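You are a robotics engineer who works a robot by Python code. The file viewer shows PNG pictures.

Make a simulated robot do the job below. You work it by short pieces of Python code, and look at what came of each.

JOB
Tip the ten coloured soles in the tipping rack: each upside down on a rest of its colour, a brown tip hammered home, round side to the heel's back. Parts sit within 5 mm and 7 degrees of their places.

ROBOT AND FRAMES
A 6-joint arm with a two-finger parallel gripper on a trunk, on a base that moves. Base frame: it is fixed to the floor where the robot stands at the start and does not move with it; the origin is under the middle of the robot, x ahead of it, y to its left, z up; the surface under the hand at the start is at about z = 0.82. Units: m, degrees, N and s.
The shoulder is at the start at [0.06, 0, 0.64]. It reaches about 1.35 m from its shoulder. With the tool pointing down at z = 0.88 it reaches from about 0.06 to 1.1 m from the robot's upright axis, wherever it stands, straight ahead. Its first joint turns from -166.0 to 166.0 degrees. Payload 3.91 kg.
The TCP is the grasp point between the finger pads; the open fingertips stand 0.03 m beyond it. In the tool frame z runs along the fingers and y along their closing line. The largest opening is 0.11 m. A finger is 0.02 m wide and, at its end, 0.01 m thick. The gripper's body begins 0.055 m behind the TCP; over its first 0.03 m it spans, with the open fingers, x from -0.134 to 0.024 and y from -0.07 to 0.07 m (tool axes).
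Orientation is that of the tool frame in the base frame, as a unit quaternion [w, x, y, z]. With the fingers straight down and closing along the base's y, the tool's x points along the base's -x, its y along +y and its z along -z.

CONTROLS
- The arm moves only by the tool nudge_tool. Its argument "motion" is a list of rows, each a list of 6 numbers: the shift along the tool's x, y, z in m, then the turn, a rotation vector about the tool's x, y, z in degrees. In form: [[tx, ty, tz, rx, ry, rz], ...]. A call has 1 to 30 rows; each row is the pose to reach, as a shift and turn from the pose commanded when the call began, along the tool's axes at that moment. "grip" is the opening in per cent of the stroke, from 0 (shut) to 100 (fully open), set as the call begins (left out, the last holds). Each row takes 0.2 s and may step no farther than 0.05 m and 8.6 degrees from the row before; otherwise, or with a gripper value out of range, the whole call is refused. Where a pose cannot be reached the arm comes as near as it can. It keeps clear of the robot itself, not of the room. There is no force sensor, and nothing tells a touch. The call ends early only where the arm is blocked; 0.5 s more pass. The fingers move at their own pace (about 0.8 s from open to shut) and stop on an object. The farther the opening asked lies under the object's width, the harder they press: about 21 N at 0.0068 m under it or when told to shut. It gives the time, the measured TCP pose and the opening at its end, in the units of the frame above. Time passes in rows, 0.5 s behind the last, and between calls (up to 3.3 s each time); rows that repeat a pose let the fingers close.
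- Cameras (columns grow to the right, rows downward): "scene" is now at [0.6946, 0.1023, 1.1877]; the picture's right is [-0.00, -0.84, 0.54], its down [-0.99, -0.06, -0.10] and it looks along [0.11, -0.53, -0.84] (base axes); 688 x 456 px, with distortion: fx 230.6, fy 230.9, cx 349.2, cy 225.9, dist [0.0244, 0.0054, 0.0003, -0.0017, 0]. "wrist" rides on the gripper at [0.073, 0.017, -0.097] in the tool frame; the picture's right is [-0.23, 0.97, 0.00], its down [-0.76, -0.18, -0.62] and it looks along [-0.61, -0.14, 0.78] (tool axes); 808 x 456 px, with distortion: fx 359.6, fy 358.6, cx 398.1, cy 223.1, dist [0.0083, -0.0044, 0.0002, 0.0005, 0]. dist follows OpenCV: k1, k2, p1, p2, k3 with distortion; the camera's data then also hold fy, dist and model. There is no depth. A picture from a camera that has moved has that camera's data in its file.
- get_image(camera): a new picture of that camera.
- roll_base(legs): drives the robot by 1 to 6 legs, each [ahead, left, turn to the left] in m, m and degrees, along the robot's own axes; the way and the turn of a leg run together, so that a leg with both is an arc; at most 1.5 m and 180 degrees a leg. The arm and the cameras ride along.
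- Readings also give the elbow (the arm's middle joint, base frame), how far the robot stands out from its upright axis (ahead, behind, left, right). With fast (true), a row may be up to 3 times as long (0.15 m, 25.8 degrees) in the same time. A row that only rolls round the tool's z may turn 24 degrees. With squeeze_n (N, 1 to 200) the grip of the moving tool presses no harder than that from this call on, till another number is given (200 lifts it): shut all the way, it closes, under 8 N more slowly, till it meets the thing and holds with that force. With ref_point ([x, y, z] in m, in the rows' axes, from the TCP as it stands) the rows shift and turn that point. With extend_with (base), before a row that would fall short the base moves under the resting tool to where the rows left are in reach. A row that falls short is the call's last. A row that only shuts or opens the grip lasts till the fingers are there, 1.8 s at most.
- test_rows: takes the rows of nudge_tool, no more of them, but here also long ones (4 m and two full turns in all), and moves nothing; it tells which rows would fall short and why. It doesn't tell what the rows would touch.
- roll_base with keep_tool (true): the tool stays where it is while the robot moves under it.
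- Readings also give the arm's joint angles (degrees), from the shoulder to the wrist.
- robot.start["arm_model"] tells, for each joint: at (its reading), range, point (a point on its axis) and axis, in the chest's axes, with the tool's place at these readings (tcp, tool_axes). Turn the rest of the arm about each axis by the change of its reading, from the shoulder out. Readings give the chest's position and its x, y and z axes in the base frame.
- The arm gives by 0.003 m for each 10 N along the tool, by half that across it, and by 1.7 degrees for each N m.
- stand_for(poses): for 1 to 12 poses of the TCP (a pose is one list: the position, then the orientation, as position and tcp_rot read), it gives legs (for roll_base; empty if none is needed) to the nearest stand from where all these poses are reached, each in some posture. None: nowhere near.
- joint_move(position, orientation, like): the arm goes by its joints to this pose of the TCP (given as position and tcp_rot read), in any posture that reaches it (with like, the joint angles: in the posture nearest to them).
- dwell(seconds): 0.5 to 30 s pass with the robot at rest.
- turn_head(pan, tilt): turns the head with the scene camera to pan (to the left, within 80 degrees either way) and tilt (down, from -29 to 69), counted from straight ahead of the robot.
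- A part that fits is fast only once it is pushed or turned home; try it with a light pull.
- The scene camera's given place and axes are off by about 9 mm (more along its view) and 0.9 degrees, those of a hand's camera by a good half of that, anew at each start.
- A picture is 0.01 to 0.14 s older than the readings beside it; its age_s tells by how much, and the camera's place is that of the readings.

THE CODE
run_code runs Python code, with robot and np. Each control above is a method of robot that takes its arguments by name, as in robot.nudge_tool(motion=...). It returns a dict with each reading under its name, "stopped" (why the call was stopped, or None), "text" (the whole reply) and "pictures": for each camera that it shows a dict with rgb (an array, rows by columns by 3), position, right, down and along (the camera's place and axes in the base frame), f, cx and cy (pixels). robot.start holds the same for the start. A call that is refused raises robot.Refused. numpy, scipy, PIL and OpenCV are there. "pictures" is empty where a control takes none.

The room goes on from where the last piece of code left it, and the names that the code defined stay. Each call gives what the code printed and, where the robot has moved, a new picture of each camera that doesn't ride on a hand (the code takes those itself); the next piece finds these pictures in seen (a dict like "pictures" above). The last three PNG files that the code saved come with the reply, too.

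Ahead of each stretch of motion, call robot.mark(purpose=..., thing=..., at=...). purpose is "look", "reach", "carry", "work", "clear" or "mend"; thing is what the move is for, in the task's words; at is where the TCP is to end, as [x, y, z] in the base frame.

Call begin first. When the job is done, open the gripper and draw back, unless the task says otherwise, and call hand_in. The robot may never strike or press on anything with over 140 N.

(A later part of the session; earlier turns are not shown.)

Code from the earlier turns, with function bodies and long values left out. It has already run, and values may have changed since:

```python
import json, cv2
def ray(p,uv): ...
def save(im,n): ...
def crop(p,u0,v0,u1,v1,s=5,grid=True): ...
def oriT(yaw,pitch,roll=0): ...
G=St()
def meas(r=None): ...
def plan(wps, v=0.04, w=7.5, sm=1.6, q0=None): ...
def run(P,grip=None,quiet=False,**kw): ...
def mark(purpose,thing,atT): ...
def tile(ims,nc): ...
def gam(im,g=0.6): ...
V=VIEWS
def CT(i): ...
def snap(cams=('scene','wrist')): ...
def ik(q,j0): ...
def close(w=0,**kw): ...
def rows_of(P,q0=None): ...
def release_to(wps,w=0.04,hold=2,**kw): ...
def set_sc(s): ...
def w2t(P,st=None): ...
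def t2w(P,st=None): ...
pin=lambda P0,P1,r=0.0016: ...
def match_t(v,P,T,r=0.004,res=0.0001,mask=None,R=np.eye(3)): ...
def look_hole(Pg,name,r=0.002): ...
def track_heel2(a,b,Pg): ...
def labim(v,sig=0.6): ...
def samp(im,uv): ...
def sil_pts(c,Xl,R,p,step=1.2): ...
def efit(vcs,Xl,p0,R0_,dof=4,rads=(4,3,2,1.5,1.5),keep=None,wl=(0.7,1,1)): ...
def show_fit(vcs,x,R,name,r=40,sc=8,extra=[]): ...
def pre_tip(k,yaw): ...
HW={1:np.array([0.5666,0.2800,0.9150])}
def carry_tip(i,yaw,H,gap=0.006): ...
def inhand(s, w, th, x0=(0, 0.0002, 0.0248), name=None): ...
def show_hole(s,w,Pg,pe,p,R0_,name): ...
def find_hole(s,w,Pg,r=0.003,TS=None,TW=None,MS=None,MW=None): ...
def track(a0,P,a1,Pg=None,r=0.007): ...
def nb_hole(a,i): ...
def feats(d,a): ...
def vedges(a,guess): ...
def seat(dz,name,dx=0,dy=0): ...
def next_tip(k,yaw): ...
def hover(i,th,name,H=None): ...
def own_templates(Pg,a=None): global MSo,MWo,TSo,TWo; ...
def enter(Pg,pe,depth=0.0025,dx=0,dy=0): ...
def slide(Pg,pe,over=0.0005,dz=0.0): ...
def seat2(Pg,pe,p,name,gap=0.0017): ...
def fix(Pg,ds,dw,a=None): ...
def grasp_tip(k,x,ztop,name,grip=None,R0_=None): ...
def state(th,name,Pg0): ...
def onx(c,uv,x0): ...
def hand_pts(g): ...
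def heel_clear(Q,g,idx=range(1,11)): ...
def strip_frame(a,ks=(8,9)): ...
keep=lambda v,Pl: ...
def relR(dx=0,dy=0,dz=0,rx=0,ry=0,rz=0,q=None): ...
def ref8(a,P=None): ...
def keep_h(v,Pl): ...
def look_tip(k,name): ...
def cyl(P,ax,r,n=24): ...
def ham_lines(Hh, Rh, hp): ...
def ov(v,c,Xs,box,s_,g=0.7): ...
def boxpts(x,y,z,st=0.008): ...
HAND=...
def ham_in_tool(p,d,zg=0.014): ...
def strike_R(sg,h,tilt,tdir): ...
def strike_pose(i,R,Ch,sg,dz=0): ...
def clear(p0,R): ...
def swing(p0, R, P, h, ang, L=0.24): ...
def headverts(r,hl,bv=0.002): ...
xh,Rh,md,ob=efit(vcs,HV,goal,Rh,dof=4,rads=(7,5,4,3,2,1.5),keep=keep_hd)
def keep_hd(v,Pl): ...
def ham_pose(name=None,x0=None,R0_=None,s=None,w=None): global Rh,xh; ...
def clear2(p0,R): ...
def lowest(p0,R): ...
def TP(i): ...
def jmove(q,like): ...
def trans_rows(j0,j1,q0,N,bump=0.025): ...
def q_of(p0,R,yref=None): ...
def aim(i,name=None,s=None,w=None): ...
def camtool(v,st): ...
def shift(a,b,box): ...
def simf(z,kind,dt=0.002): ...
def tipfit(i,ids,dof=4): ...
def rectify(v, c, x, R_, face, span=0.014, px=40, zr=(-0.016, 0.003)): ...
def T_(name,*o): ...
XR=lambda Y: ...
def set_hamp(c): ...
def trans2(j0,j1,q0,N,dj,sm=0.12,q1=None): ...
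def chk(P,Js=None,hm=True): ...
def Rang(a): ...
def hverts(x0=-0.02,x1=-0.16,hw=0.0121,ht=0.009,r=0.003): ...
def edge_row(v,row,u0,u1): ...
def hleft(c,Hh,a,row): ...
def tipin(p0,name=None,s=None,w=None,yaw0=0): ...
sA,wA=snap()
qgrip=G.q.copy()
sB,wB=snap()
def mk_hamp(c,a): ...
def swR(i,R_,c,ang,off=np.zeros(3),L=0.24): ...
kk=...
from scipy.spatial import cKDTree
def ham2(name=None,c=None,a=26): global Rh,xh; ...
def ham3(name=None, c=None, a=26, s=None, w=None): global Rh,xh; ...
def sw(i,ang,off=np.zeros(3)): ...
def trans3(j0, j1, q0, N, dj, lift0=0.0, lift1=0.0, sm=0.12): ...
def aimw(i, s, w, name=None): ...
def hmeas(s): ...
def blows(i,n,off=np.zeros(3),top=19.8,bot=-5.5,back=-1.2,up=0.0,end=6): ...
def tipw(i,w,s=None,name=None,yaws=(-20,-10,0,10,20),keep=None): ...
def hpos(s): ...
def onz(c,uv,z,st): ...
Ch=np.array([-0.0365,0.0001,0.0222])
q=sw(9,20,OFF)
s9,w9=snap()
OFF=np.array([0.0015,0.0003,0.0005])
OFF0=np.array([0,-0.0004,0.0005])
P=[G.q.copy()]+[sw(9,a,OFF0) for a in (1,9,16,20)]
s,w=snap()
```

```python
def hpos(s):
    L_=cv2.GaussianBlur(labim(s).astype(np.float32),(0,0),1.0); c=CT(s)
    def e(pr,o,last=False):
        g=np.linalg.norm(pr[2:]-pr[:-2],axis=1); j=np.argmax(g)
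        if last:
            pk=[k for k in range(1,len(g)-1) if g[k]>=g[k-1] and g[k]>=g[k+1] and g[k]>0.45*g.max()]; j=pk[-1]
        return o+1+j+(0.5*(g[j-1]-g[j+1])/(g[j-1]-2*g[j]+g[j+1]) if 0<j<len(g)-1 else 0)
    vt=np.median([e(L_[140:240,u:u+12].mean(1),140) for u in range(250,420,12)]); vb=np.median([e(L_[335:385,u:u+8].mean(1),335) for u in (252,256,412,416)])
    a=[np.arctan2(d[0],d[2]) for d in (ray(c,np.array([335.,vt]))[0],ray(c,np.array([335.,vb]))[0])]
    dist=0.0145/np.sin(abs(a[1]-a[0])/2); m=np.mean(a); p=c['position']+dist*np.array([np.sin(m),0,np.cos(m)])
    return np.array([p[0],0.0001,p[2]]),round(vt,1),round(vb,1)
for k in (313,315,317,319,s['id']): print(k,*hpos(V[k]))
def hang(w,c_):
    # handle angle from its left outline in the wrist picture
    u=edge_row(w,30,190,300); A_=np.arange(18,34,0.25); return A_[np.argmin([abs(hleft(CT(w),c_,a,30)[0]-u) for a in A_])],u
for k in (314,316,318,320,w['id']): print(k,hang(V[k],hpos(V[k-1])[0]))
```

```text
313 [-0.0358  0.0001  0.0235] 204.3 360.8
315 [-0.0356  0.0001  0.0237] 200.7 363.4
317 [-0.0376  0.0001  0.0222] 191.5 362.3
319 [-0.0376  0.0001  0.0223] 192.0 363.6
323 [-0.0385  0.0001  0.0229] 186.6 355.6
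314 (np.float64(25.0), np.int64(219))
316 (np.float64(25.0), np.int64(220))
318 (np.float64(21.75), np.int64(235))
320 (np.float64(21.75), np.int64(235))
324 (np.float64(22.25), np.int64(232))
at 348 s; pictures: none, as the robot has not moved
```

```python
Ch=np.array([-0.0385,0.0001,0.0229]); HAMP=mk_hamp(Ch,23); PL=24.3
Hb=np.array([XR(-0.226)-0.0005,-0.226,0.8902]); Rl=oriT(-89.4,PL,0); qset=np.r_[Hb-Rl@Ch,-89.4,PL,0]; qhov=qset+[0,0,0.008,0,0,0]
jn=np.array(G.last['joint angles']); j1,_=ik(qhov,[30,1,0,110,-29,66,90])
P,Js=trans3(jn,j1,G.q,20,[0,-2,0,-5,9,2,-3],lift1=0.035); chk(P,Js)
t_=robot.test_rows(motion=rows_of(P))['text']; print(t_[:200])
```

```text
[   0.568   -0.401    1.045 -128.038   -1.845   96.798] wrist 37 step 5 1.3 [ 59. -10.  -0. 127.  -3. -34.  95.]
[   0.582   -0.395    1.045 -127.266   -1.326   93.394] wrist 49 step 15 3.5 [ 58.  -9.  -0. 125.  -3. -29.  94.]
[   0.601   -0.385    1.044 -125.973   -0.527   88.472] wrist 66 step 22 5.2 [ 56.  -9.  -0. 123.  -2. -22.  93.]
[   0.619   -0.373    1.042 -124.434    0.36    83.436] body 70 step 22 5.3 [ 54.  -9.  -0. 121.  -2. -16.  92.]
[   0.635   -0.359    1.038 -122.659    1.347   78.293] body 73 step 22 5.5 [ 52.  -8.  -0. 119.  -2.  -9.  91.]
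[   0.648   -0.343    1.033 -120.662    2.454   73.008] body 75 step 22 5.7 [ 51.  -8.  -0. 117.  -3.  -2.  90.]
[   0.66    -0.326    1.026 -118.466    3.696   67.552] body 75 step 22 5.9 [ 49.  -7.  -0. 116.  -3.   4.  89.]
[   0.668   -0.308    1.017 -116.098    5.085   61.897] body 73 step 22 6.1 [ 47.  -7.  -0. 114.  -4.  11.  89.]
[   0.675   -0.29     1.006 -113.587    6.628   56.024] body 71 step 22 6.3 [ 45.  -6.  -0. 113.  -5.  17.  88.]
[   0.678   -0.272    0.993 -110.959    8.33    49.916] body 68 step 22 6.6 [ 43.  -6.  -0. 112.  -7.  24.  88.]
[   0.678   -0.255    0.979 -108.233   10.19    43.568] hhead 56 step 22 6.8 [ 41.  -5.  -0. 111.  -9.  30.  88.]
[   0.676   -0.239    0.964 -105.419   12.202   36.982] hhead 42 step 22 6.9 [ 40.  -4.  -0. 110. -11.  36.  87.]
[   0.672   -0.225    0.953 -102.517   14.357   30.17 ] hhead 33 step 19 7.1 [ 38.  -3.  -0. 110. -13.  42.  87.]
[  0.665  -0.212   0.945 -99.524  16.637  23.147] fing 30 step 16 7.2 [ 36.  -2.  -0. 109. -16.  48.  87.]
[  0.657  -0.201   0.94  -96.427  19.019  15.939] fing 26 step 15 7.3 [ 34.  -1.  -0. 109. -19.  54.  87.]
[  0.648  -0.191   0.938 -93.217  21.469   8.573] fing 27 step 14 7.4 [ 32.   0.  -0. 109. -22.  60.  87.]
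[  0.64   -0.184   0.933 -90.61   23.416   2.694] fing 25 step 11 5.8 [ 31.   1.  -0. 109. -25.  65.  87.]
[  0.637  -0.182   0.921 -89.452  24.262   0.116] fing 14 step 13 2.5 [ 30.   1.  -0. 108. -26.  67.  88.]
[  0.636  -0.181   0.908 -89.4    24.3    -0.   ] fing 1 step 13 0.1 [ 30.   1.  -0. 108. -26.  67.  88.]
[  0.636  -0.181   0.903 -89.4    24.3    -0.   ] fing 2 step 5 0.0 [ 30.   1.  -0. 108. -26.  67.  88.]
every row is in reach
at 348 s; pictures: scene
```

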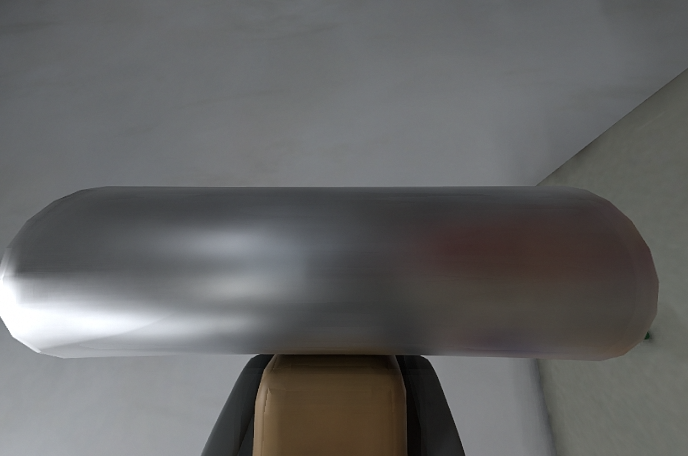

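```python
mark('carry','hammer, set on the strip while the tips are tried',qset)
run(P)
def ridge_off(s,rows=(60,110,160)):
    # the bar's middle in tool y, at some picture rows of the scene camera
    c=CT(s); out=[]; g_=cv2.cvtColor(s['rgb'],cv2.COLOR_RGB2LAB).astype(float)[...,2]
    for v_ in rows:
        pr=cv2.GaussianBlur(g_[v_-3:v_+4,290:400].mean(0)[None],(0,0),0.8)[0]; d=np.gradient(pr)
        k=np.argmin(np.convolve(pr,np.ones(21)/21,'same')[30:80])+30
        a=k-25+np.argmin(d[k-25:k]); b=k+np.argmax(d[k:k+25])
        pa,pb=[w2t(onz(c,(290+u,v_),0.876,s['st']),s['st']) for u in (a,b)]; out.append(((pa[1]+pb[1])/2*1e3,(pa[1]-pb[1])*1e3))
    return np.round(out,1)
s,w=snap(); set_sc(s); print(hpos(s),ridge_off(s).tolist()); print(ridge_off(V[313]).tolist())
```

```text
t 352.3 at [ 0.6363 -0.1822  0.9042] [-89.5  23.9  -0. ] err mm [-0.2 -0.7  1. ] deg [-0.1 -0.4 -0. ] grip 0.0239 j [30.5, 0.9, 0.0, 108.6, -25.5, 67.3, 87.4] stop None
(array([-0.0386,  0.0001,  0.0227]), np.float64(190.6), np.float64(351.7)) [[0.6, 9.0], [0.5, 8.9], [0.5, 8.8]]
[[1.4, 9.3], [1.3, 9.1], [1.3, 9.1]]
at 352 s; pictures: scene
```

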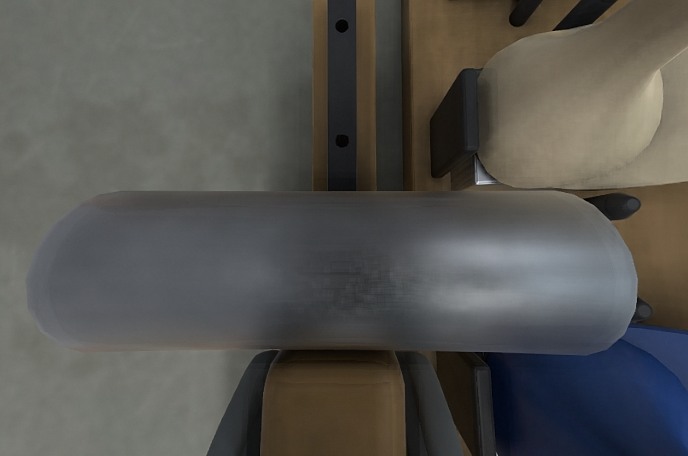

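```python
q=G.q+[0,0,-0.0092,0,0.2,0]
run(plan([q],v=0.008))
run([G.q],grip=0.036)
s,w=snap(); set_sc(s); print(hpos(s),ridge_off(s).tolist()); qpark=G.q.copy(); Cpark=hpos(s)[0]
save(gam(w['rgb'],0.7),'h_park2.png')
```

```text
t 353.0 at [ 0.6346 -0.1805  0.8964] [-89.5  24.4  -0.1] err mm [-1.8  1.   2.4] deg [-0.1 -0.1 -0.1] grip 0.0239 j [30.3, 1.0, 0.0, 109.3, -26.2, 66.6, 88.2] stop None
t 353.6 at [ 0.6356 -0.1804  0.8945] [-89.5  24.5   0. ] err mm [-0.9  1.1  0.5] deg [-0.1 -0.   0. ] grip 0.0357 j [30.3, 1.1, 0.0, 109.4, -26.2, 66.5, 88.3] stop None
(array([-0.0388,  0.0001,  0.0215]), np.float64(190.8), np.float64(357.6)) [[0.9, 8.9], [0.8, 9.1], [0.7, 9.0]]
at 354 s; pictures: scene, h_park2.png
```

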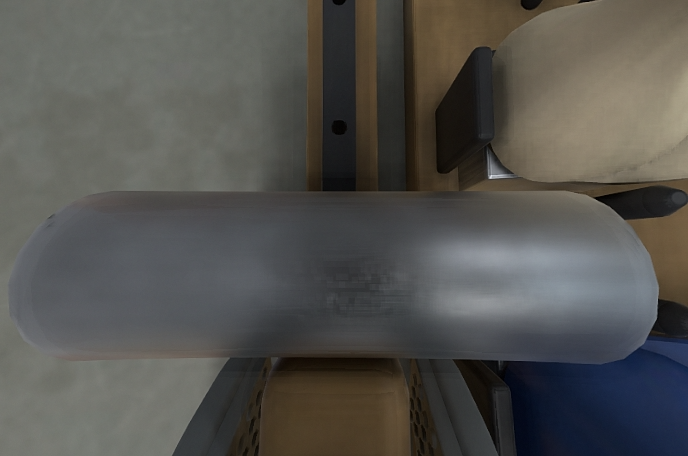

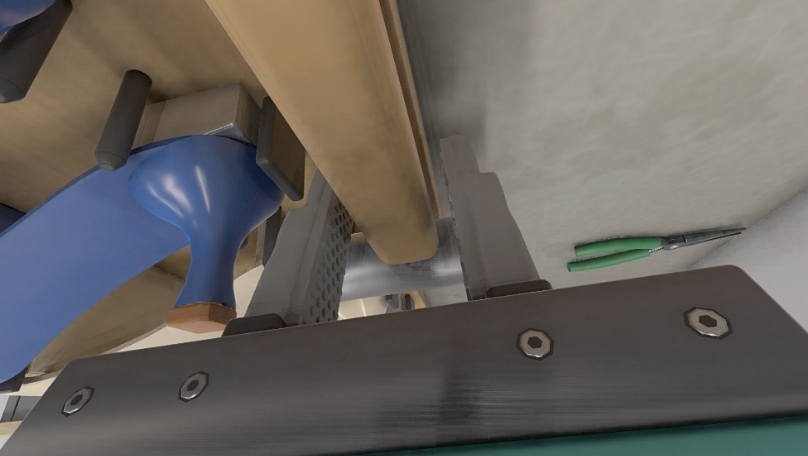

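```python
Rz_=oriT(*G.q[3:])[:,2]
qh=np.array([HW[9][0]+0.001,HW[9][1]-0.0012,0.956,-89.4,0,0])
wps=[G.q+np.r_[-0.05*Rz_,0,0,0],[0.634,-0.175,0.975,-89.4,22,0],[0.58,-0.425,0.972,-89.4,2,0],qh]
P=plan(wps,v=0.042); chk(P,hm=False)
Hp_=np.concatenate([v for v in mk_hamp(Cpark,22.3).values()])@oriT(*qpark[3:]).T+qpark[:3]; HT_=cKDTree(Hp_)
print([round(min(HT_.query(v@oriT(*q[3:]).T+q[:3])[0].min() for v in HAND.values())*1e3) for q in P])
mark('reach','tip 9, to try it with a light pull',qh+[0,0,-0.009,0,0,0])
run(P)
s,w,x,pw=aim(9,'h_p9.png')
```

```text
[  0.636  -0.176   0.906 -89.4    24.5    -0.   ] fing 2 step 13 0.0 
[  0.636  -0.168   0.938 -89.4    23.992  -0.   ] fing 28 step 33 0.5 
[  0.633  -0.181   0.967 -89.4    21.865  -0.   ] fing 28 step 32 2.1 
[  0.625  -0.215   0.975 -89.4    18.791   0.   ] fing 40 step 36 3.1 
[  0.617  -0.255   0.974 -89.4    15.607   0.   ] fing 25 step 41 3.2 
[  0.608  -0.295   0.974 -89.4    12.422   0.   ] fing 24 step 41 3.2 
[  0.6    -0.335   0.973 -89.4     9.237   0.   ] fing 26 step 41 3.2 
[  0.591  -0.374   0.973 -89.4     6.052   0.   ] fing 21 step 41 3.2 
[  0.583  -0.414   0.97  -89.4     2.966   0.   ] fing 31 step 40 3.1 
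[  0.577  -0.446   0.961 -89.4     0.698   0.   ] fing 11 step 34 2.3 
[  0.576  -0.458   0.956 -89.4     0.      0.   ] fing 5 step 13 0.7 
[2, 9, 38, 39, 44, 69, 101, 136, 157, 172, 177]
t 356.3 at [ 0.5748 -0.4573  0.9555] [-89.2  -0.3   0. ] err mm [-1.   0.6 -0.5] deg [ 0.2 -0.3  0. ] grip 0.0357 j [61.8, 10.6, 0.0, 89.6, 0.2, 79.8, 46.5] stop None
329 tip 9 tool [ 2.4  0.6 34.5] world-TP [0.6 2.  0.5] yaw -4.1 md 0.26
at 356 s; pictures: scene, h_p9.png
```

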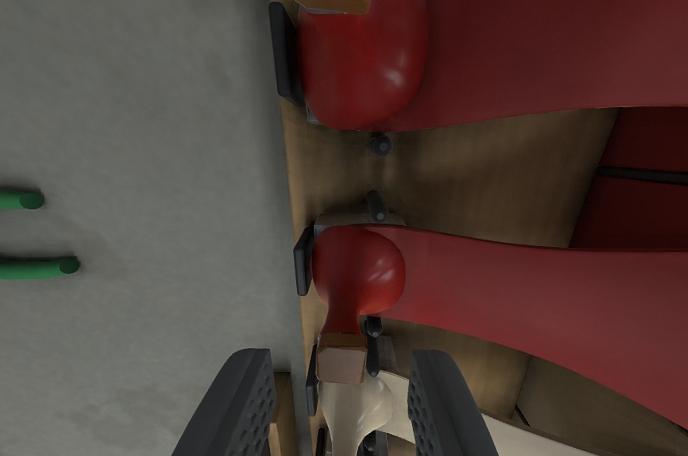

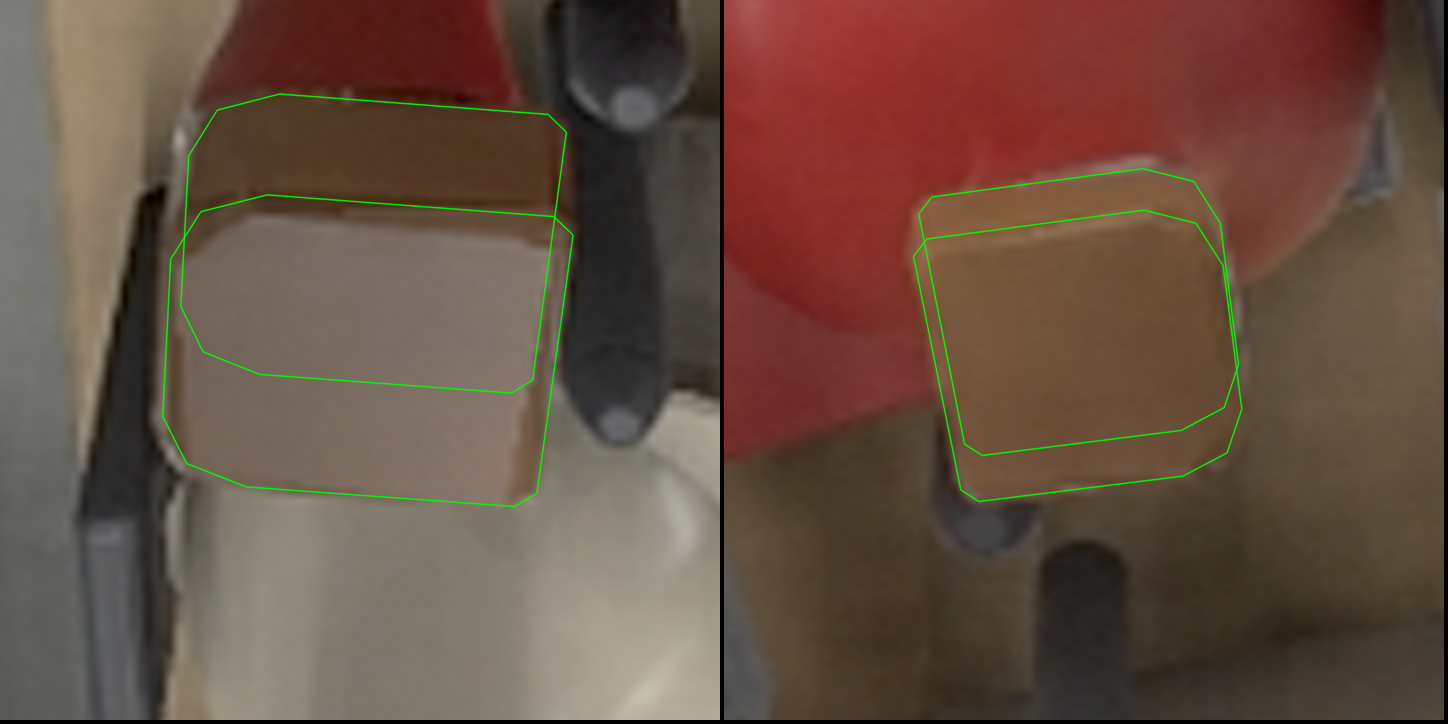

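```python
tp,tR=meas(); d=tR@(x[:3]-np.array([0,0.00015,0.0266]))
q=G.q+np.r_[d,-94.1-(-89.2),0,0]
run(plan([q],v=0.008,w=3),grip=0.024)
s,w,x=tipin([0,0,0.0262],'h_p9b.png',yaw0=-4)
```

```text
t 357.7 at [ 0.5737 -0.4548  0.9468] [-94.3  -0.1  -0.1] err mm [-2.5  0.6 -1.3] deg [ 0.  -0.1 -0.1] grip 0.0239 j [61.6, 10.6, 0.0, 90.4, 0.1, 79.2, 51.7] stop None
331 tip tool [-0.14  0.45 26.87] yaw -2.7 md 0.32
at 358 s; pictures: scene, h_p9b.png
```

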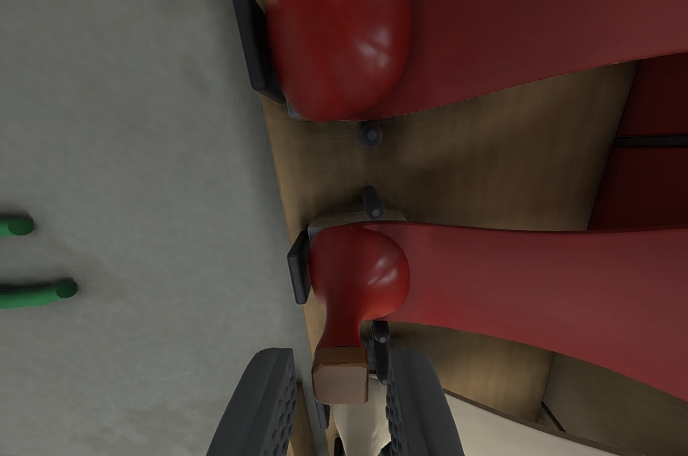

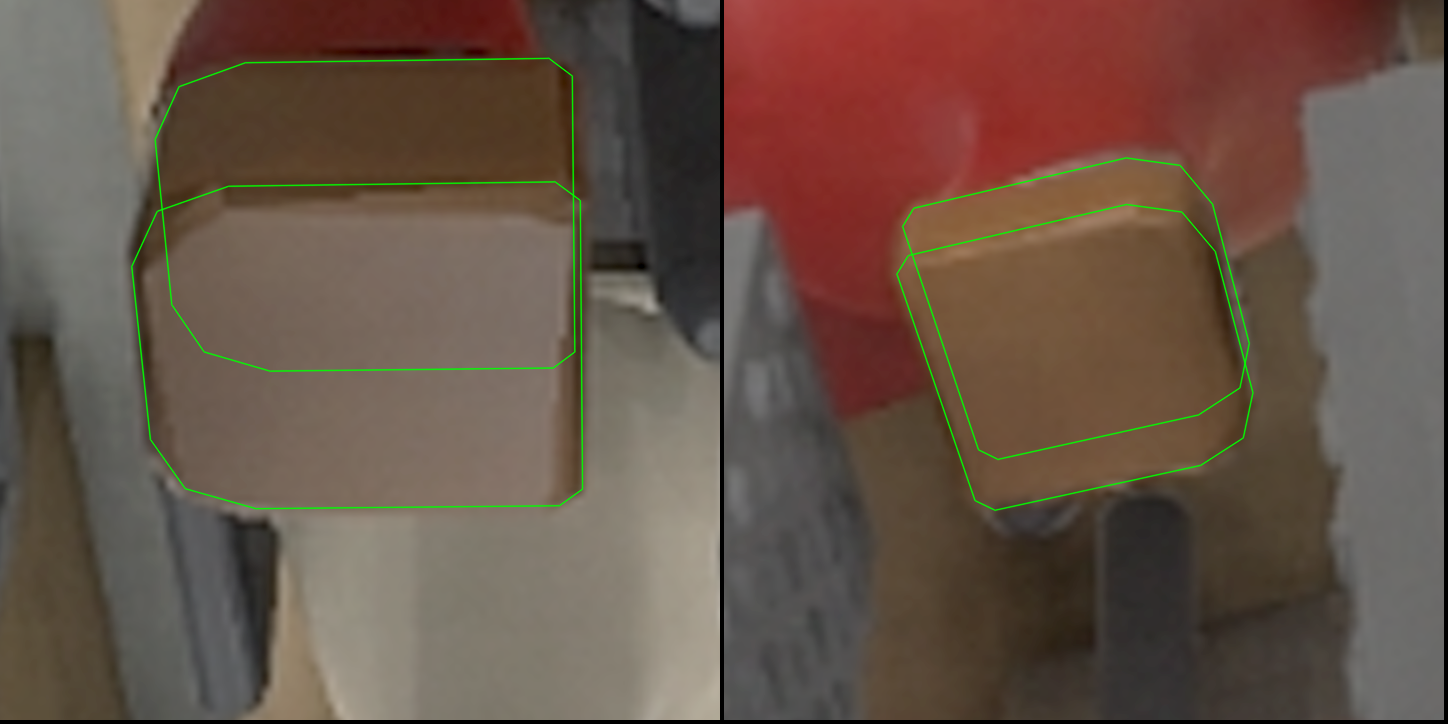

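```python
def pull(i,name):
    global qgrip,sA,wA,sB,wB
    mark('work','tip %d, light pull'%i,G.q+[0,0,0.003,0,0,0])
    close(); sA,wA=snap(); set_sc(sA); qgrip=G.q.copy()
    q=G.q+[0,0,0.003,0,0,0]; run([q,q])
    sB,wB=snap(); set_sc(sB)
    save(tile([gam(crop(v,270,200,430,440,3.5),0.6) for v in (sA,sB)],2),name+'.png')
    save(tile([gam(crop(v,300,30,500,230,4),0.6) for v in (wA,wB)],2),name+'w.png')
pull(9,'h_pull9')
```

```text
t 358.2 at [ 0.5738 -0.4552  0.9473] [-94.3  -0.2   0.1] err mm [-2.4  0.2 -0.8] deg [ 0.  -0.2  0.1] grip 0.0141 j [61.7, 10.5, 0.0, 90.4, 0.4, 78.9, 51.5] stop None
t 358.9 at [ 0.5744 -0.4555  0.9498] [-94.3  -0.2   0.1] err mm [-1.8 -0.1 -1.3] deg [ 0.  -0.2  0.1] grip 0.0141 j [61.7, 10.4, 0.0, 90.3, 0.4, 79.1, 51.5] stop None
at 359 s; pictures: scene, h_pull9.png, h_pull9w.png
```

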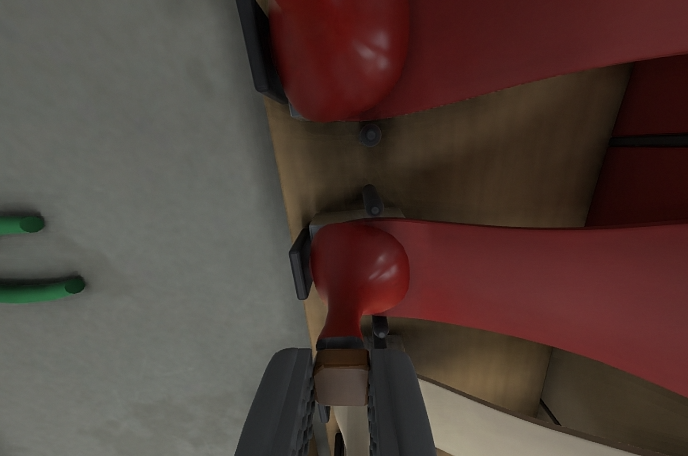

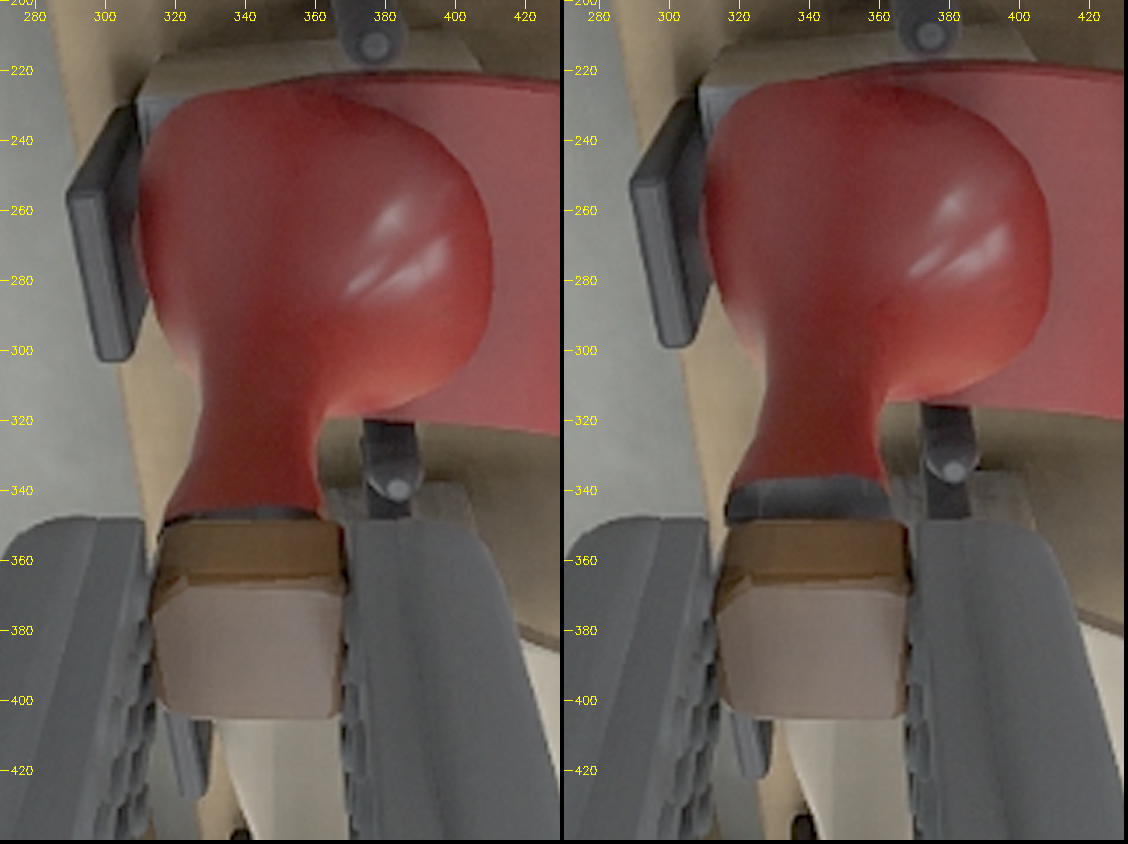

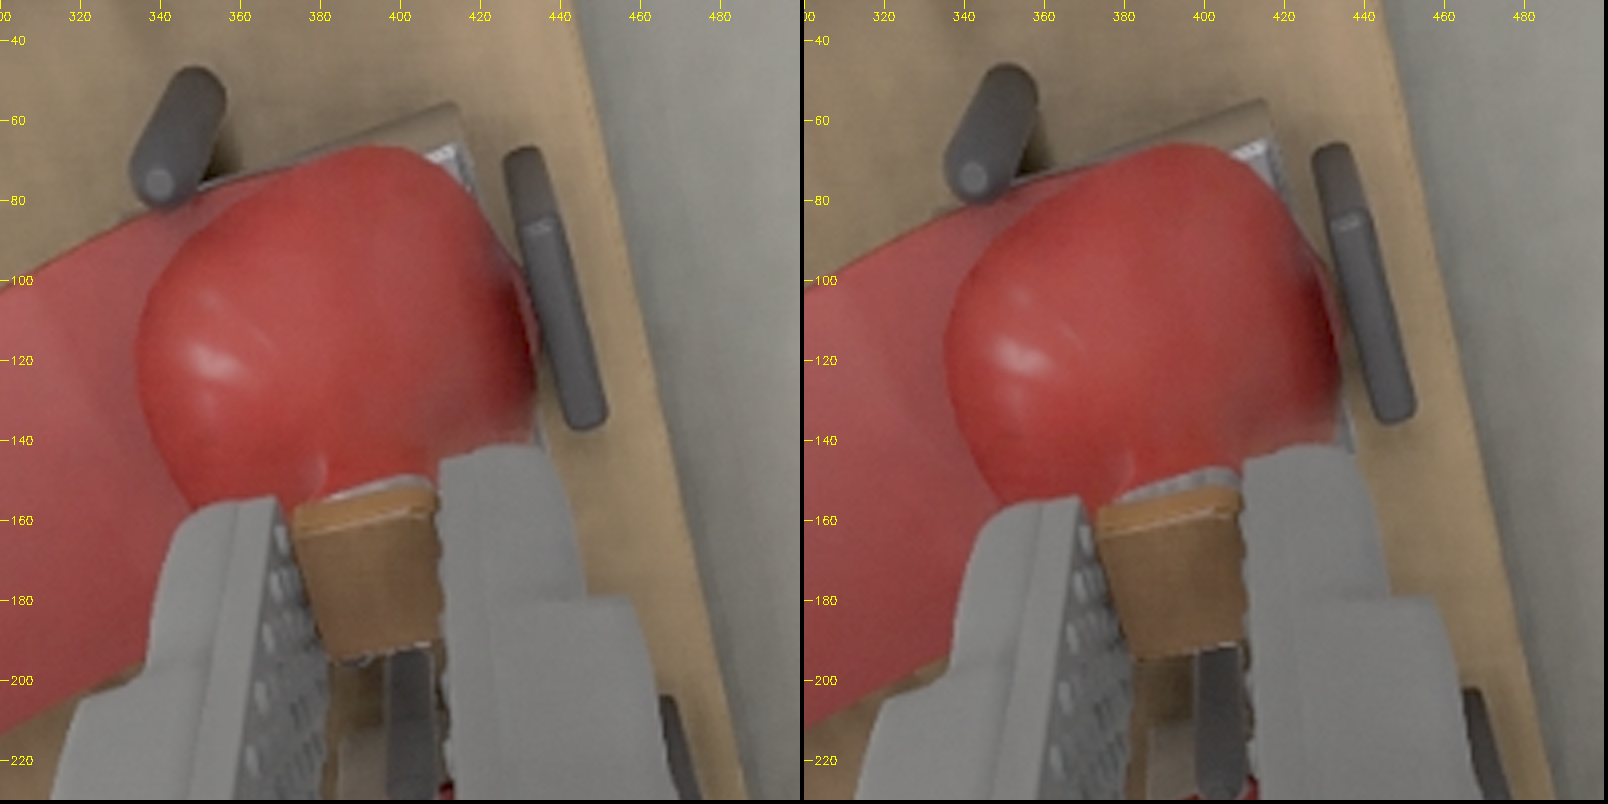

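```python
q=qgrip+[0,0,0.0002,4.9,0,0]
mark('carry','tip 9',q)
run([G.q+[0,0,-0.001,3.5,0,0],q,q])
qh=np.array([HW[10][0]+0.001,HW[10][1]-0.0015,0.955,-94.5,0,0])
wps=[G.q+[0,0,0.018,0,0,0],qh+[0,0.012,0.011,0,0,0],qh]
mark('reach','tip 10, to try it with a light pull',qh+[0,0,-0.008,0,0,0])
release_to(wps,w=0.024,hold=2,v=0.035)
s,w,x,pw=aim(10,'h_p10c.png')
```

```text
t 359.7 at [ 0.5749 -0.4559  0.9488] [-89.6  -0.3  -0.1] err mm [-1.3 -0.5  0.5] deg [-0.2 -0.3 -0.1] grip 0.0141 j [61.7, 10.6, 0.0, 90.3, 0.3, 79.2, 46.9] stop None
t 362.1 at [ 0.5778 -0.5479  0.9566] [-94.4  -0.3  -0.1] err mm [-0.3  0.8  1.6] deg [ 0.1 -0.3 -0.1] grip 0.0239 j [66.5, 17.0, 0.0, 80.9, 0.1, 82.2, 46.8] stop None
337 tip 10 tool [-2.4 -0.4 34.7] world-TP [ 0.1 -2.8  1.4] yaw -4.6 md 0.26
at 362 s; pictures: scene, h_p10c.png
```

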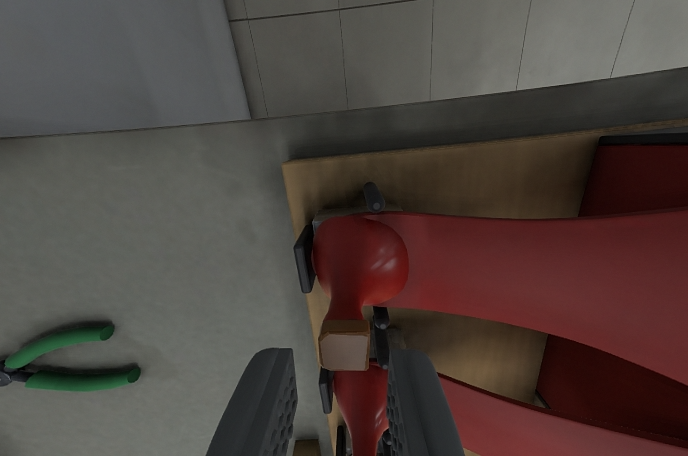

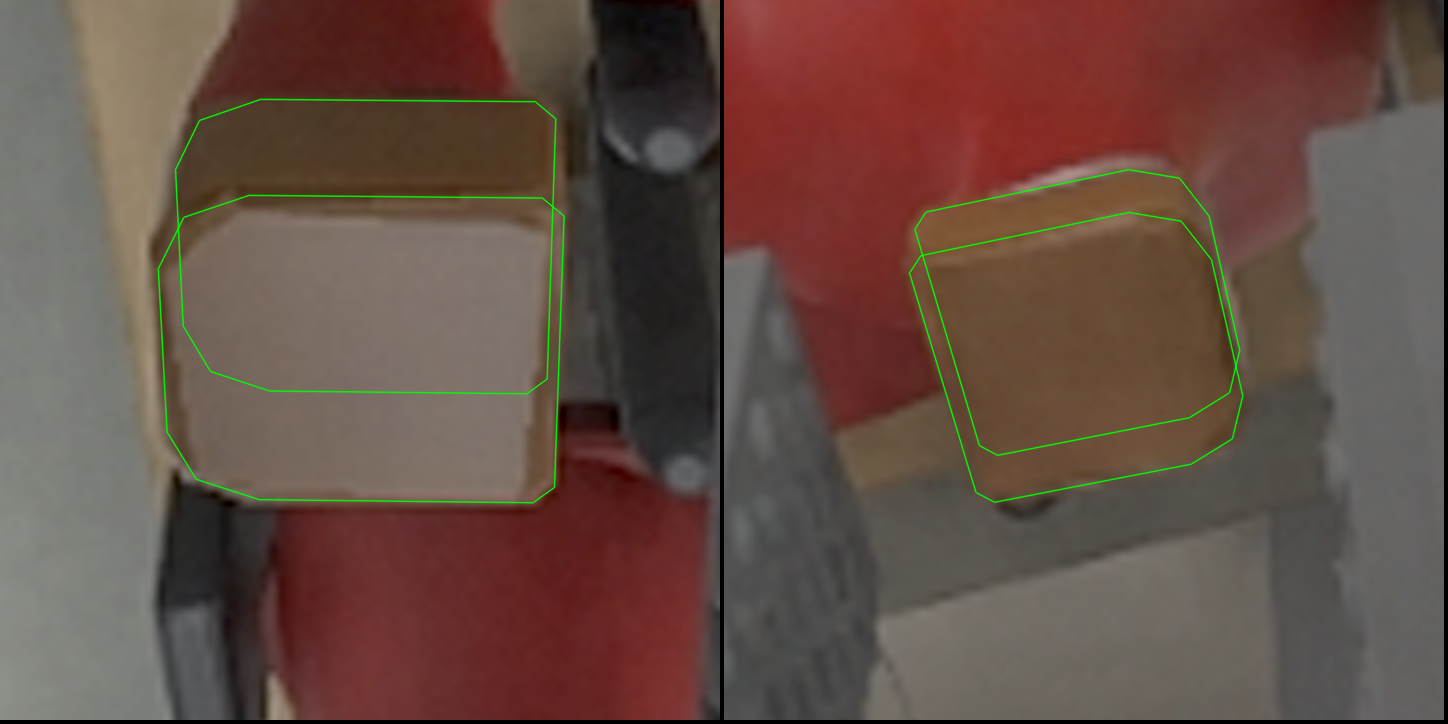

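```python
tp,tR=meas(); d=tR@(x[:3]-np.array([0,0.00015,0.0266]))
q=G.q+np.r_[d,-0.2,0,0]
run(plan([q],v=0.008))
s,w,x=tipin([0,0,0.0264],None,yaw0=-4)
if abs(x[1]-0.0003)<0.0009 and 0.0255<x[2]<0.0277: pull(10,'h_pull10c')
```

```text
t 363.1 at [ 0.5762 -0.5501  0.9455] [-94.8  -0.4   0.3] err mm [-1.2  0.9 -1.4] deg [-0.1 -0.4  0.3] grip 0.0239 j [66.8, 17.1, 0.0, 81.7, 0.4, 81.1, 47.0] stop None
339 tip tool [ 0.47  0.24 25.87] yaw -4.4 md 0.37
t 363.7 at [ 0.576  -0.5501  0.9457] [-94.9  -0.3   0.2] err mm [-1.4  1.  -1.2] deg [-0.2 -0.3  0.2] grip 0.014 j [66.8, 17.1, 0.0, 81.7, 0.4, 81.1, 47.0] stop None
t 364.5 at [ 0.5762 -0.5499  0.9496] [-94.8  -0.4  -0. ] err mm [-1.1  1.2 -0.3] deg [-0.1 -0.4 -0. ] grip 0.014 j [66.8, 17.1, 0.0, 81.4, 0.4, 81.5, 47.0] stop None
at 364 s; pictures: scene, h_pull10c.png, h_pull10cw.png
```

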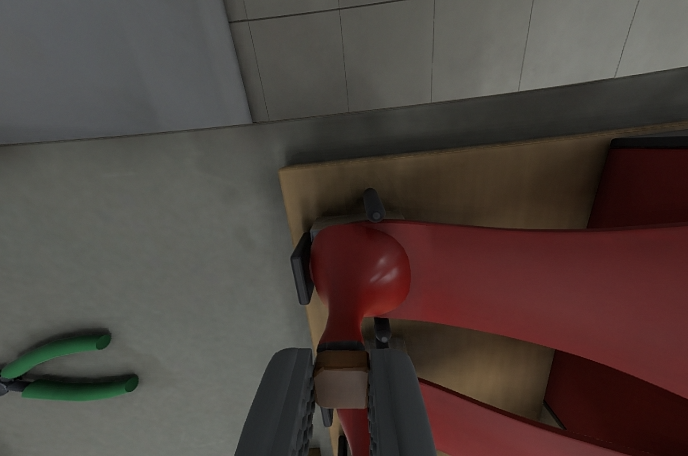

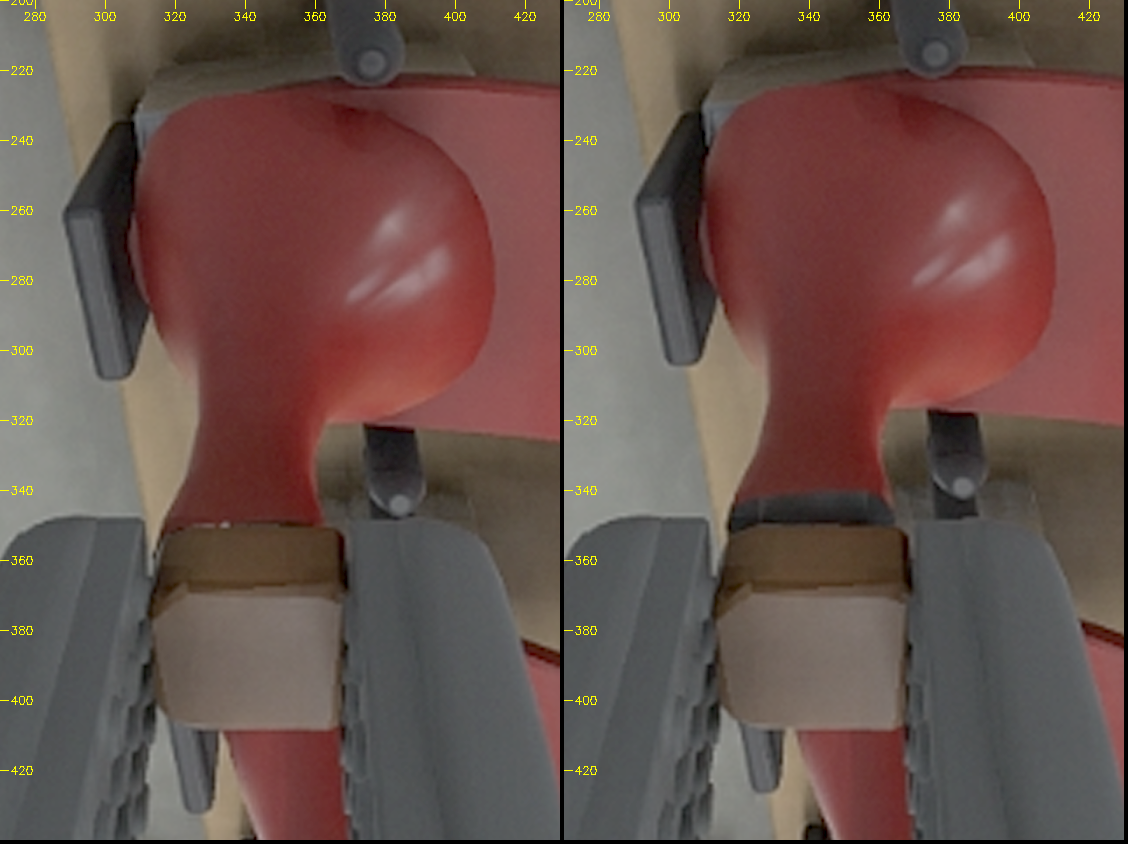

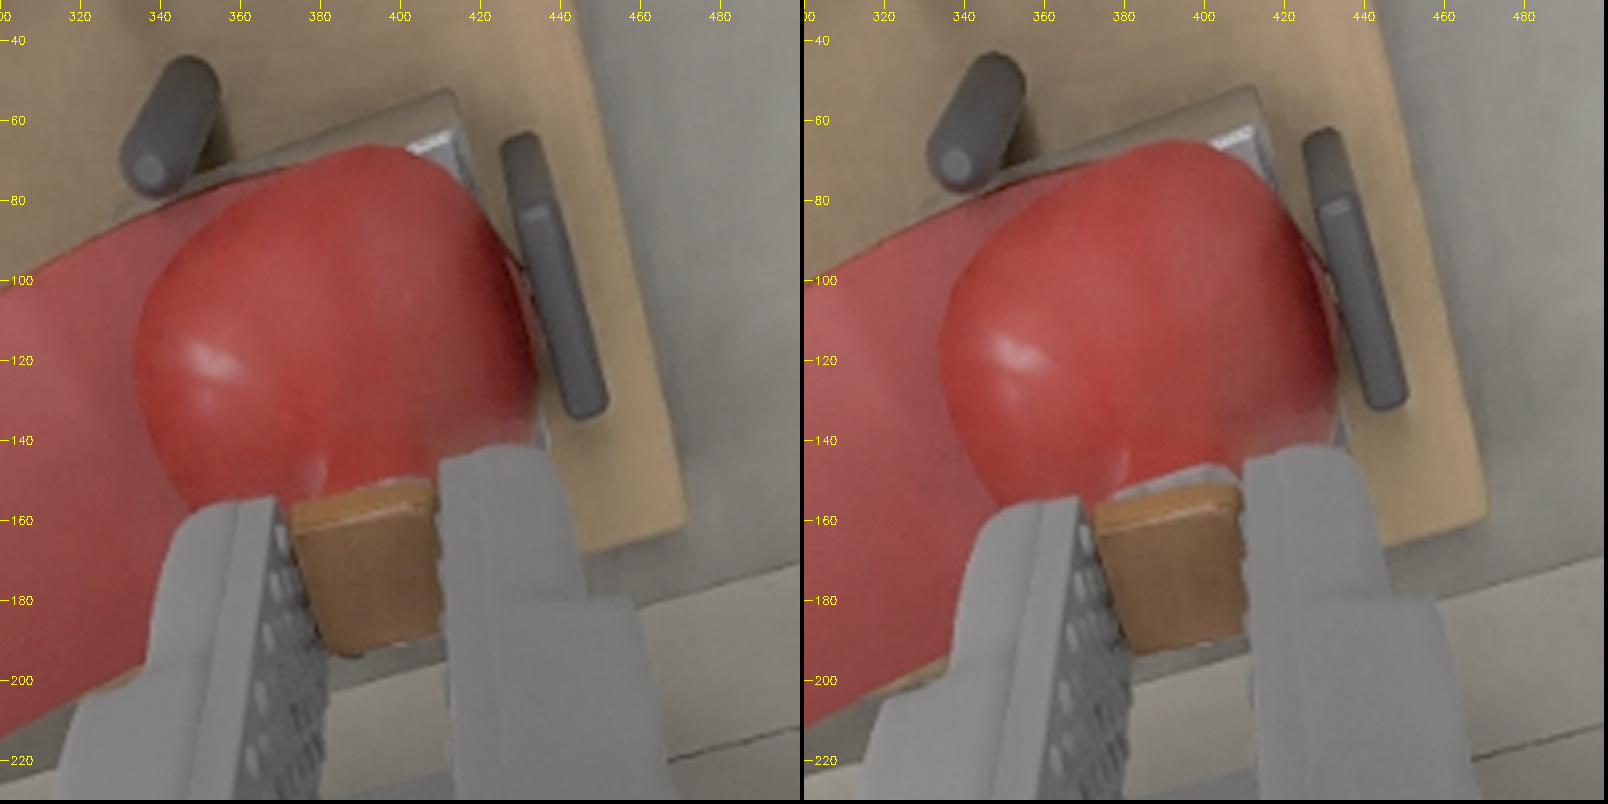

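```python
q=qgrip+[0,0,0.0004,5.3,0,0]
mark('carry','tip 10',q)
run([G.q+[0,0,-0.001,3.5,0,0],q,q])
Cd=np.array([-0.0250,0.0001,0.0185]); AG=22.5
res=[]
for yaw in range(-150,-105,5):
    for tilt in (7,8,9,10,12):
        for pit in (-4,-2,0,2):
            R_=oriT(yaw,pit,90-tilt); ft=np.degrees(np.arccos(R_[2,1])); m=1
            for i in (10,8,7,5,3,1):
                p0,R2=swR(i,R_,Cd,-4,0.004*np.r_[R_[:2,2],0]); cl=clear(p0,R2); k=min(cl,key=cl.get)
                if cl[k]<m: m=cl[k]; kk=(k,i)
            res.append((round(float(m)*1e3,1),yaw,pit,tilt,round(float(ft),1),kk))
for lim in (7.5,8.5,9.5,10.5,12.5): print(lim,sorted([r for r in res if r[4]<=lim],reverse=True)[:5])
```

```text
t 365.2 at [ 0.5765 -0.5498  0.9485] [-89.4   0.1  -0.1] err mm [-0.9  1.3  1.2] deg [ 0.   0.1 -0.1] grip 0.014 j [66.7, 17.2, 0.0, 81.5, 0.0, 81.1, 41.7] stop None
7.5 [(4.2, -135, 0, 7, 7.0, ('body', 1)), (3.8, -135, -2, 7, 7.3, ('fing', 10)), (3.6, -130, -2, 7, 7.3, ('wrist', 3)), (3.2, -130, 0, 7, 7.0, ('wrist', 10)), (2.8, -130, 2, 7, 7.3, ('wrist', 10))]
8.5 [(4.9, -120, 0, 8, 8.0, ('fing', 10)), (4.8, -120, 2, 8, 8.2, ('wrist', 3)), (4.6, -130, 2, 8, 8.2, ('body', 1)), (4.5, -125, 0, 8, 8.0, ('fing', 10)), (4.4, -120, -2, 8, 8.2, ('fing', 10))]
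9.5 [(5.4, -115, 0, 9, 9.0, ('fing', 10)), (5.3, -115, 2, 9, 9.2, ('body', 1)), (5.3, -120, 2, 9, 9.2, ('fing', 8)), (5.0, -125, 2, 9, 9.2, ('fing', 8)), (4.9, -115, -2, 9, 9.2, ('fing', 5))]
10.5 [(5.8, -115, 2, 10, 10.2, ('fing', 10)), (5.4, -115, 0, 9, 9.0, ('fing', 10)), (5.3, -115, 2, 9, 9.2, ('body', 1)), (5.3, -115, 0, 10, 10.0, ('fing', 10)), (5.3, -120, 2, 10, 10.2, ('fing', 10))]
12.5 [(6.2, -110, 2, 12, 12.2, ('fing', 10)), (5.8, -110, 0, 12, 12.0, ('fing', 8)), (5.8, -115, 2, 10, 10.2, ('fing', 10)), (5.6, -115, 2, 12, 12.2, ('fing', 8)), (5.4, -115, 0, 9, 9.0, ('fing', 10))]
at 365 s; pictures: scene
```

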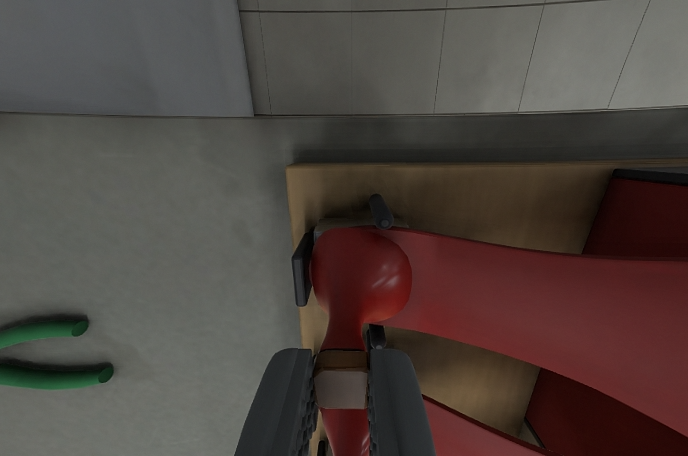

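```python
res=[]
for yaw in range(-150,-105,5):
    for tilt in (8,9,10,12):
        for pit in (-4,-2,0,2):
            R_=oriT(yaw,pit,90-tilt); ft=np.degrees(np.arccos(R_[2,1])); m=1
            for i in (10,8,7,5,3,1):
                p0,R2=swR(i,R_,Cd,-4,0.004*np.r_[R_[:2,2],0]); cl=clear(p0,R2); cl.pop('fing'); k=min(cl,key=cl.get)
                if cl[k]<m: m=cl[k]; kk=(k,i)
            res.append((round(float(m)*1e3,1),yaw,pit,tilt,round(float(ft),1),kk))
for lim in (8.5,9.5,10.5,12.5): print(lim,sorted([r for r in res if r[4]<=lim],reverse=True)[:5])
PG=AG+2.1; Rg_=oriT(-89.4,PG,0)
Hb=qpark[:3]+oriT(*qpark[3:])@Cpark; print(Hb)
qg=np.r_[Hb-Rg_@(Cd+[-0.004,0,0]),-89.4,PG,0]; qh=qg.copy(); qh[:3]-=Rg_[:,2]*0.05
wps=[G.q+[0,0,0.03,0,0,0],[0.60,-0.42,0.985,-89.4,10,0],[0.634,-0.22,0.975,-89.4,PG,0],qh+[0,0,0.018,0,0,0],qh]
mark('reach','hammer',qg)
release_to(wps,w=0.036,hold=2,v=0.042)
s,w=ham_pose('h_rg8.png',w2t(Hb),Rang(AG))
print(t2w(xh[:3]),Cd+[-0.004,0,0.05])
```

```text
8.5 [(7.1, -130, -2, 8, 8.2, ('wrist', 3)), (5.8, -125, -2, 8, 8.2, ('wrist', 8)), (5.8, -130, 0, 8, 8.0, ('body', 1)), (5.1, -120, 0, 8, 8.0, ('neck', 5)), (5.0, -120, -2, 8, 8.2, ('neck', 5))]
9.5 [(8.5, -130, -2, 9, 9.2, ('body', 1)), (8.2, -125, -2, 9, 9.2, ('body', 1)), (7.7, -120, 0, 9, 9.0, ('body', 1)), (7.7, -130, -4, 8, 8.9, ('wrist', 3)), (7.5, -120, -2, 9, 9.2, ('neck', 5))]
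10.5 [(10.1, -120, -2, 10, 10.2, ('neck', 5)), (9.9, -130, -2, 10, 10.2, ('body', 1)), (9.9, -130, -4, 9, 9.8, ('body', 1)), (9.6, -125, -2, 10, 10.2, ('body', 1)), (9.0, -120, 0, 10, 10.0, ('body', 1))]
12.5 [(13.1, -120, -2, 12, 12.2, ('body', 1)), (12.9, -115, -2, 12, 12.2, ('body', 1)), (12.5, -125, -2, 12, 12.2, ('body', 1)), (11.8, -130, -2, 12, 12.2, ('body', 10)), (11.7, -120, 0, 12, 12.0, ('body', 1))]
[ 0.637  -0.2257  0.8906]
t 368.7 at [ 0.6347 -0.1711  0.9405] [-89.7  24.3   0. ] err mm [-1.7 -0.3 -0.3] deg [-0.3 -0.3  0. ] grip 0.0361 j [29.5, -0.2, 0.0, 105.8, -25.3, 71.1, 86.8] stop None
345 hammer head [-27.6   0.5  69.4] -0.1 0.22 axis [-0.002  1.     0.001]
[ 0.6355 -0.2249  0.8886] [-0.029   0.0001  0.0685]
at 369 s; pictures: scene, h_rg8.png
```

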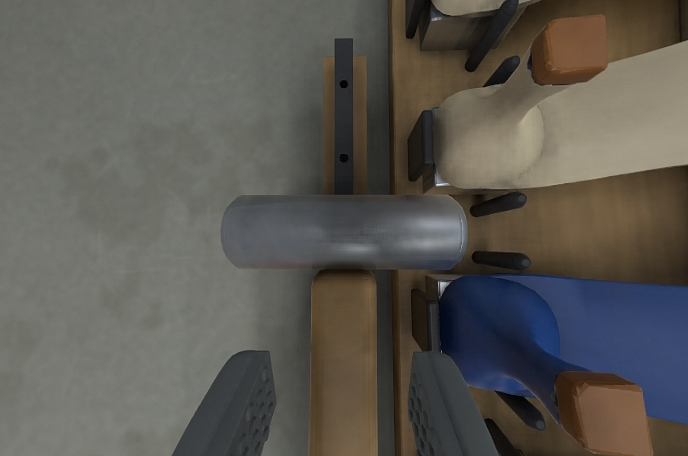

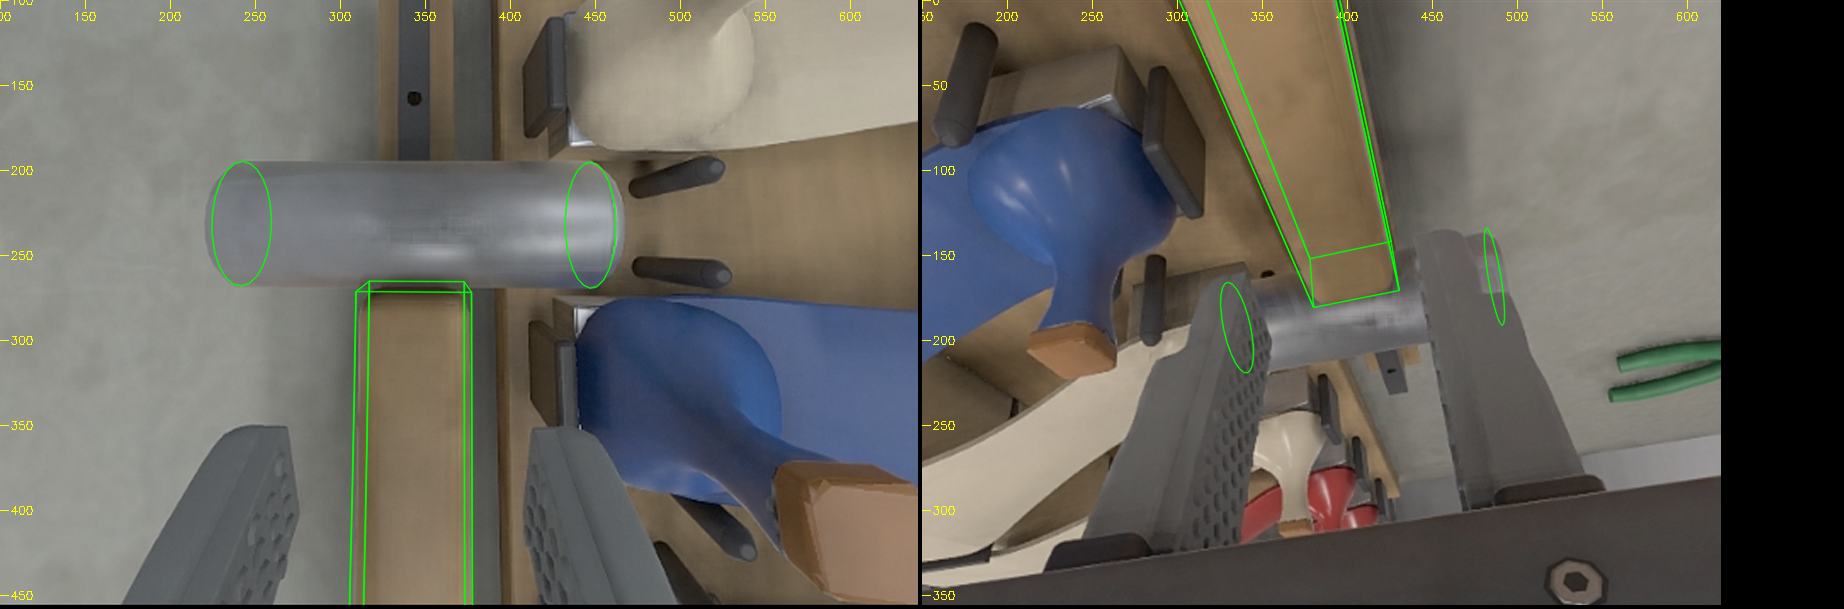

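```python
tp,tR=meas()
d1=tR@(xh[:3]-np.array([-0.0285,0.0003,0.0215])); d2=tR@(xh[:3]-np.array([-0.0255,0.0003,0.0197]))
run(plan([G.q+np.r_[d1,0,0,0],G.q+np.r_[d2,0,0,0,0.004]] if False else [G.q+np.r_[d1,0,0,0],np.r_[G.q+np.r_[d2,0,0,0],0.004]],v=0.022,sm=1.2))
s,w=snap(); set_sc(s); print(ridge_off(s).tolist())
save(tile([gam(s['rgb'],0.7),gam(w['rgb'],0.7)],1),'h_rg9.png')
```

```text
t 370.0 at [ 0.6359 -0.1921  0.8974] [-89.6  24.1   0.1] err mm [-0.8  1.1  1. ] deg [-0.2 -0.5  0.1] grip 0.0361 j [31.6, 1.3, 0.0, 108.8, -25.8, 66.2, 86.8] stop None
[[0.5, 8.7], [0.5, 9.2], [0.3, 8.8]]
at 370 s; pictures: scene, h_rg9.png
```

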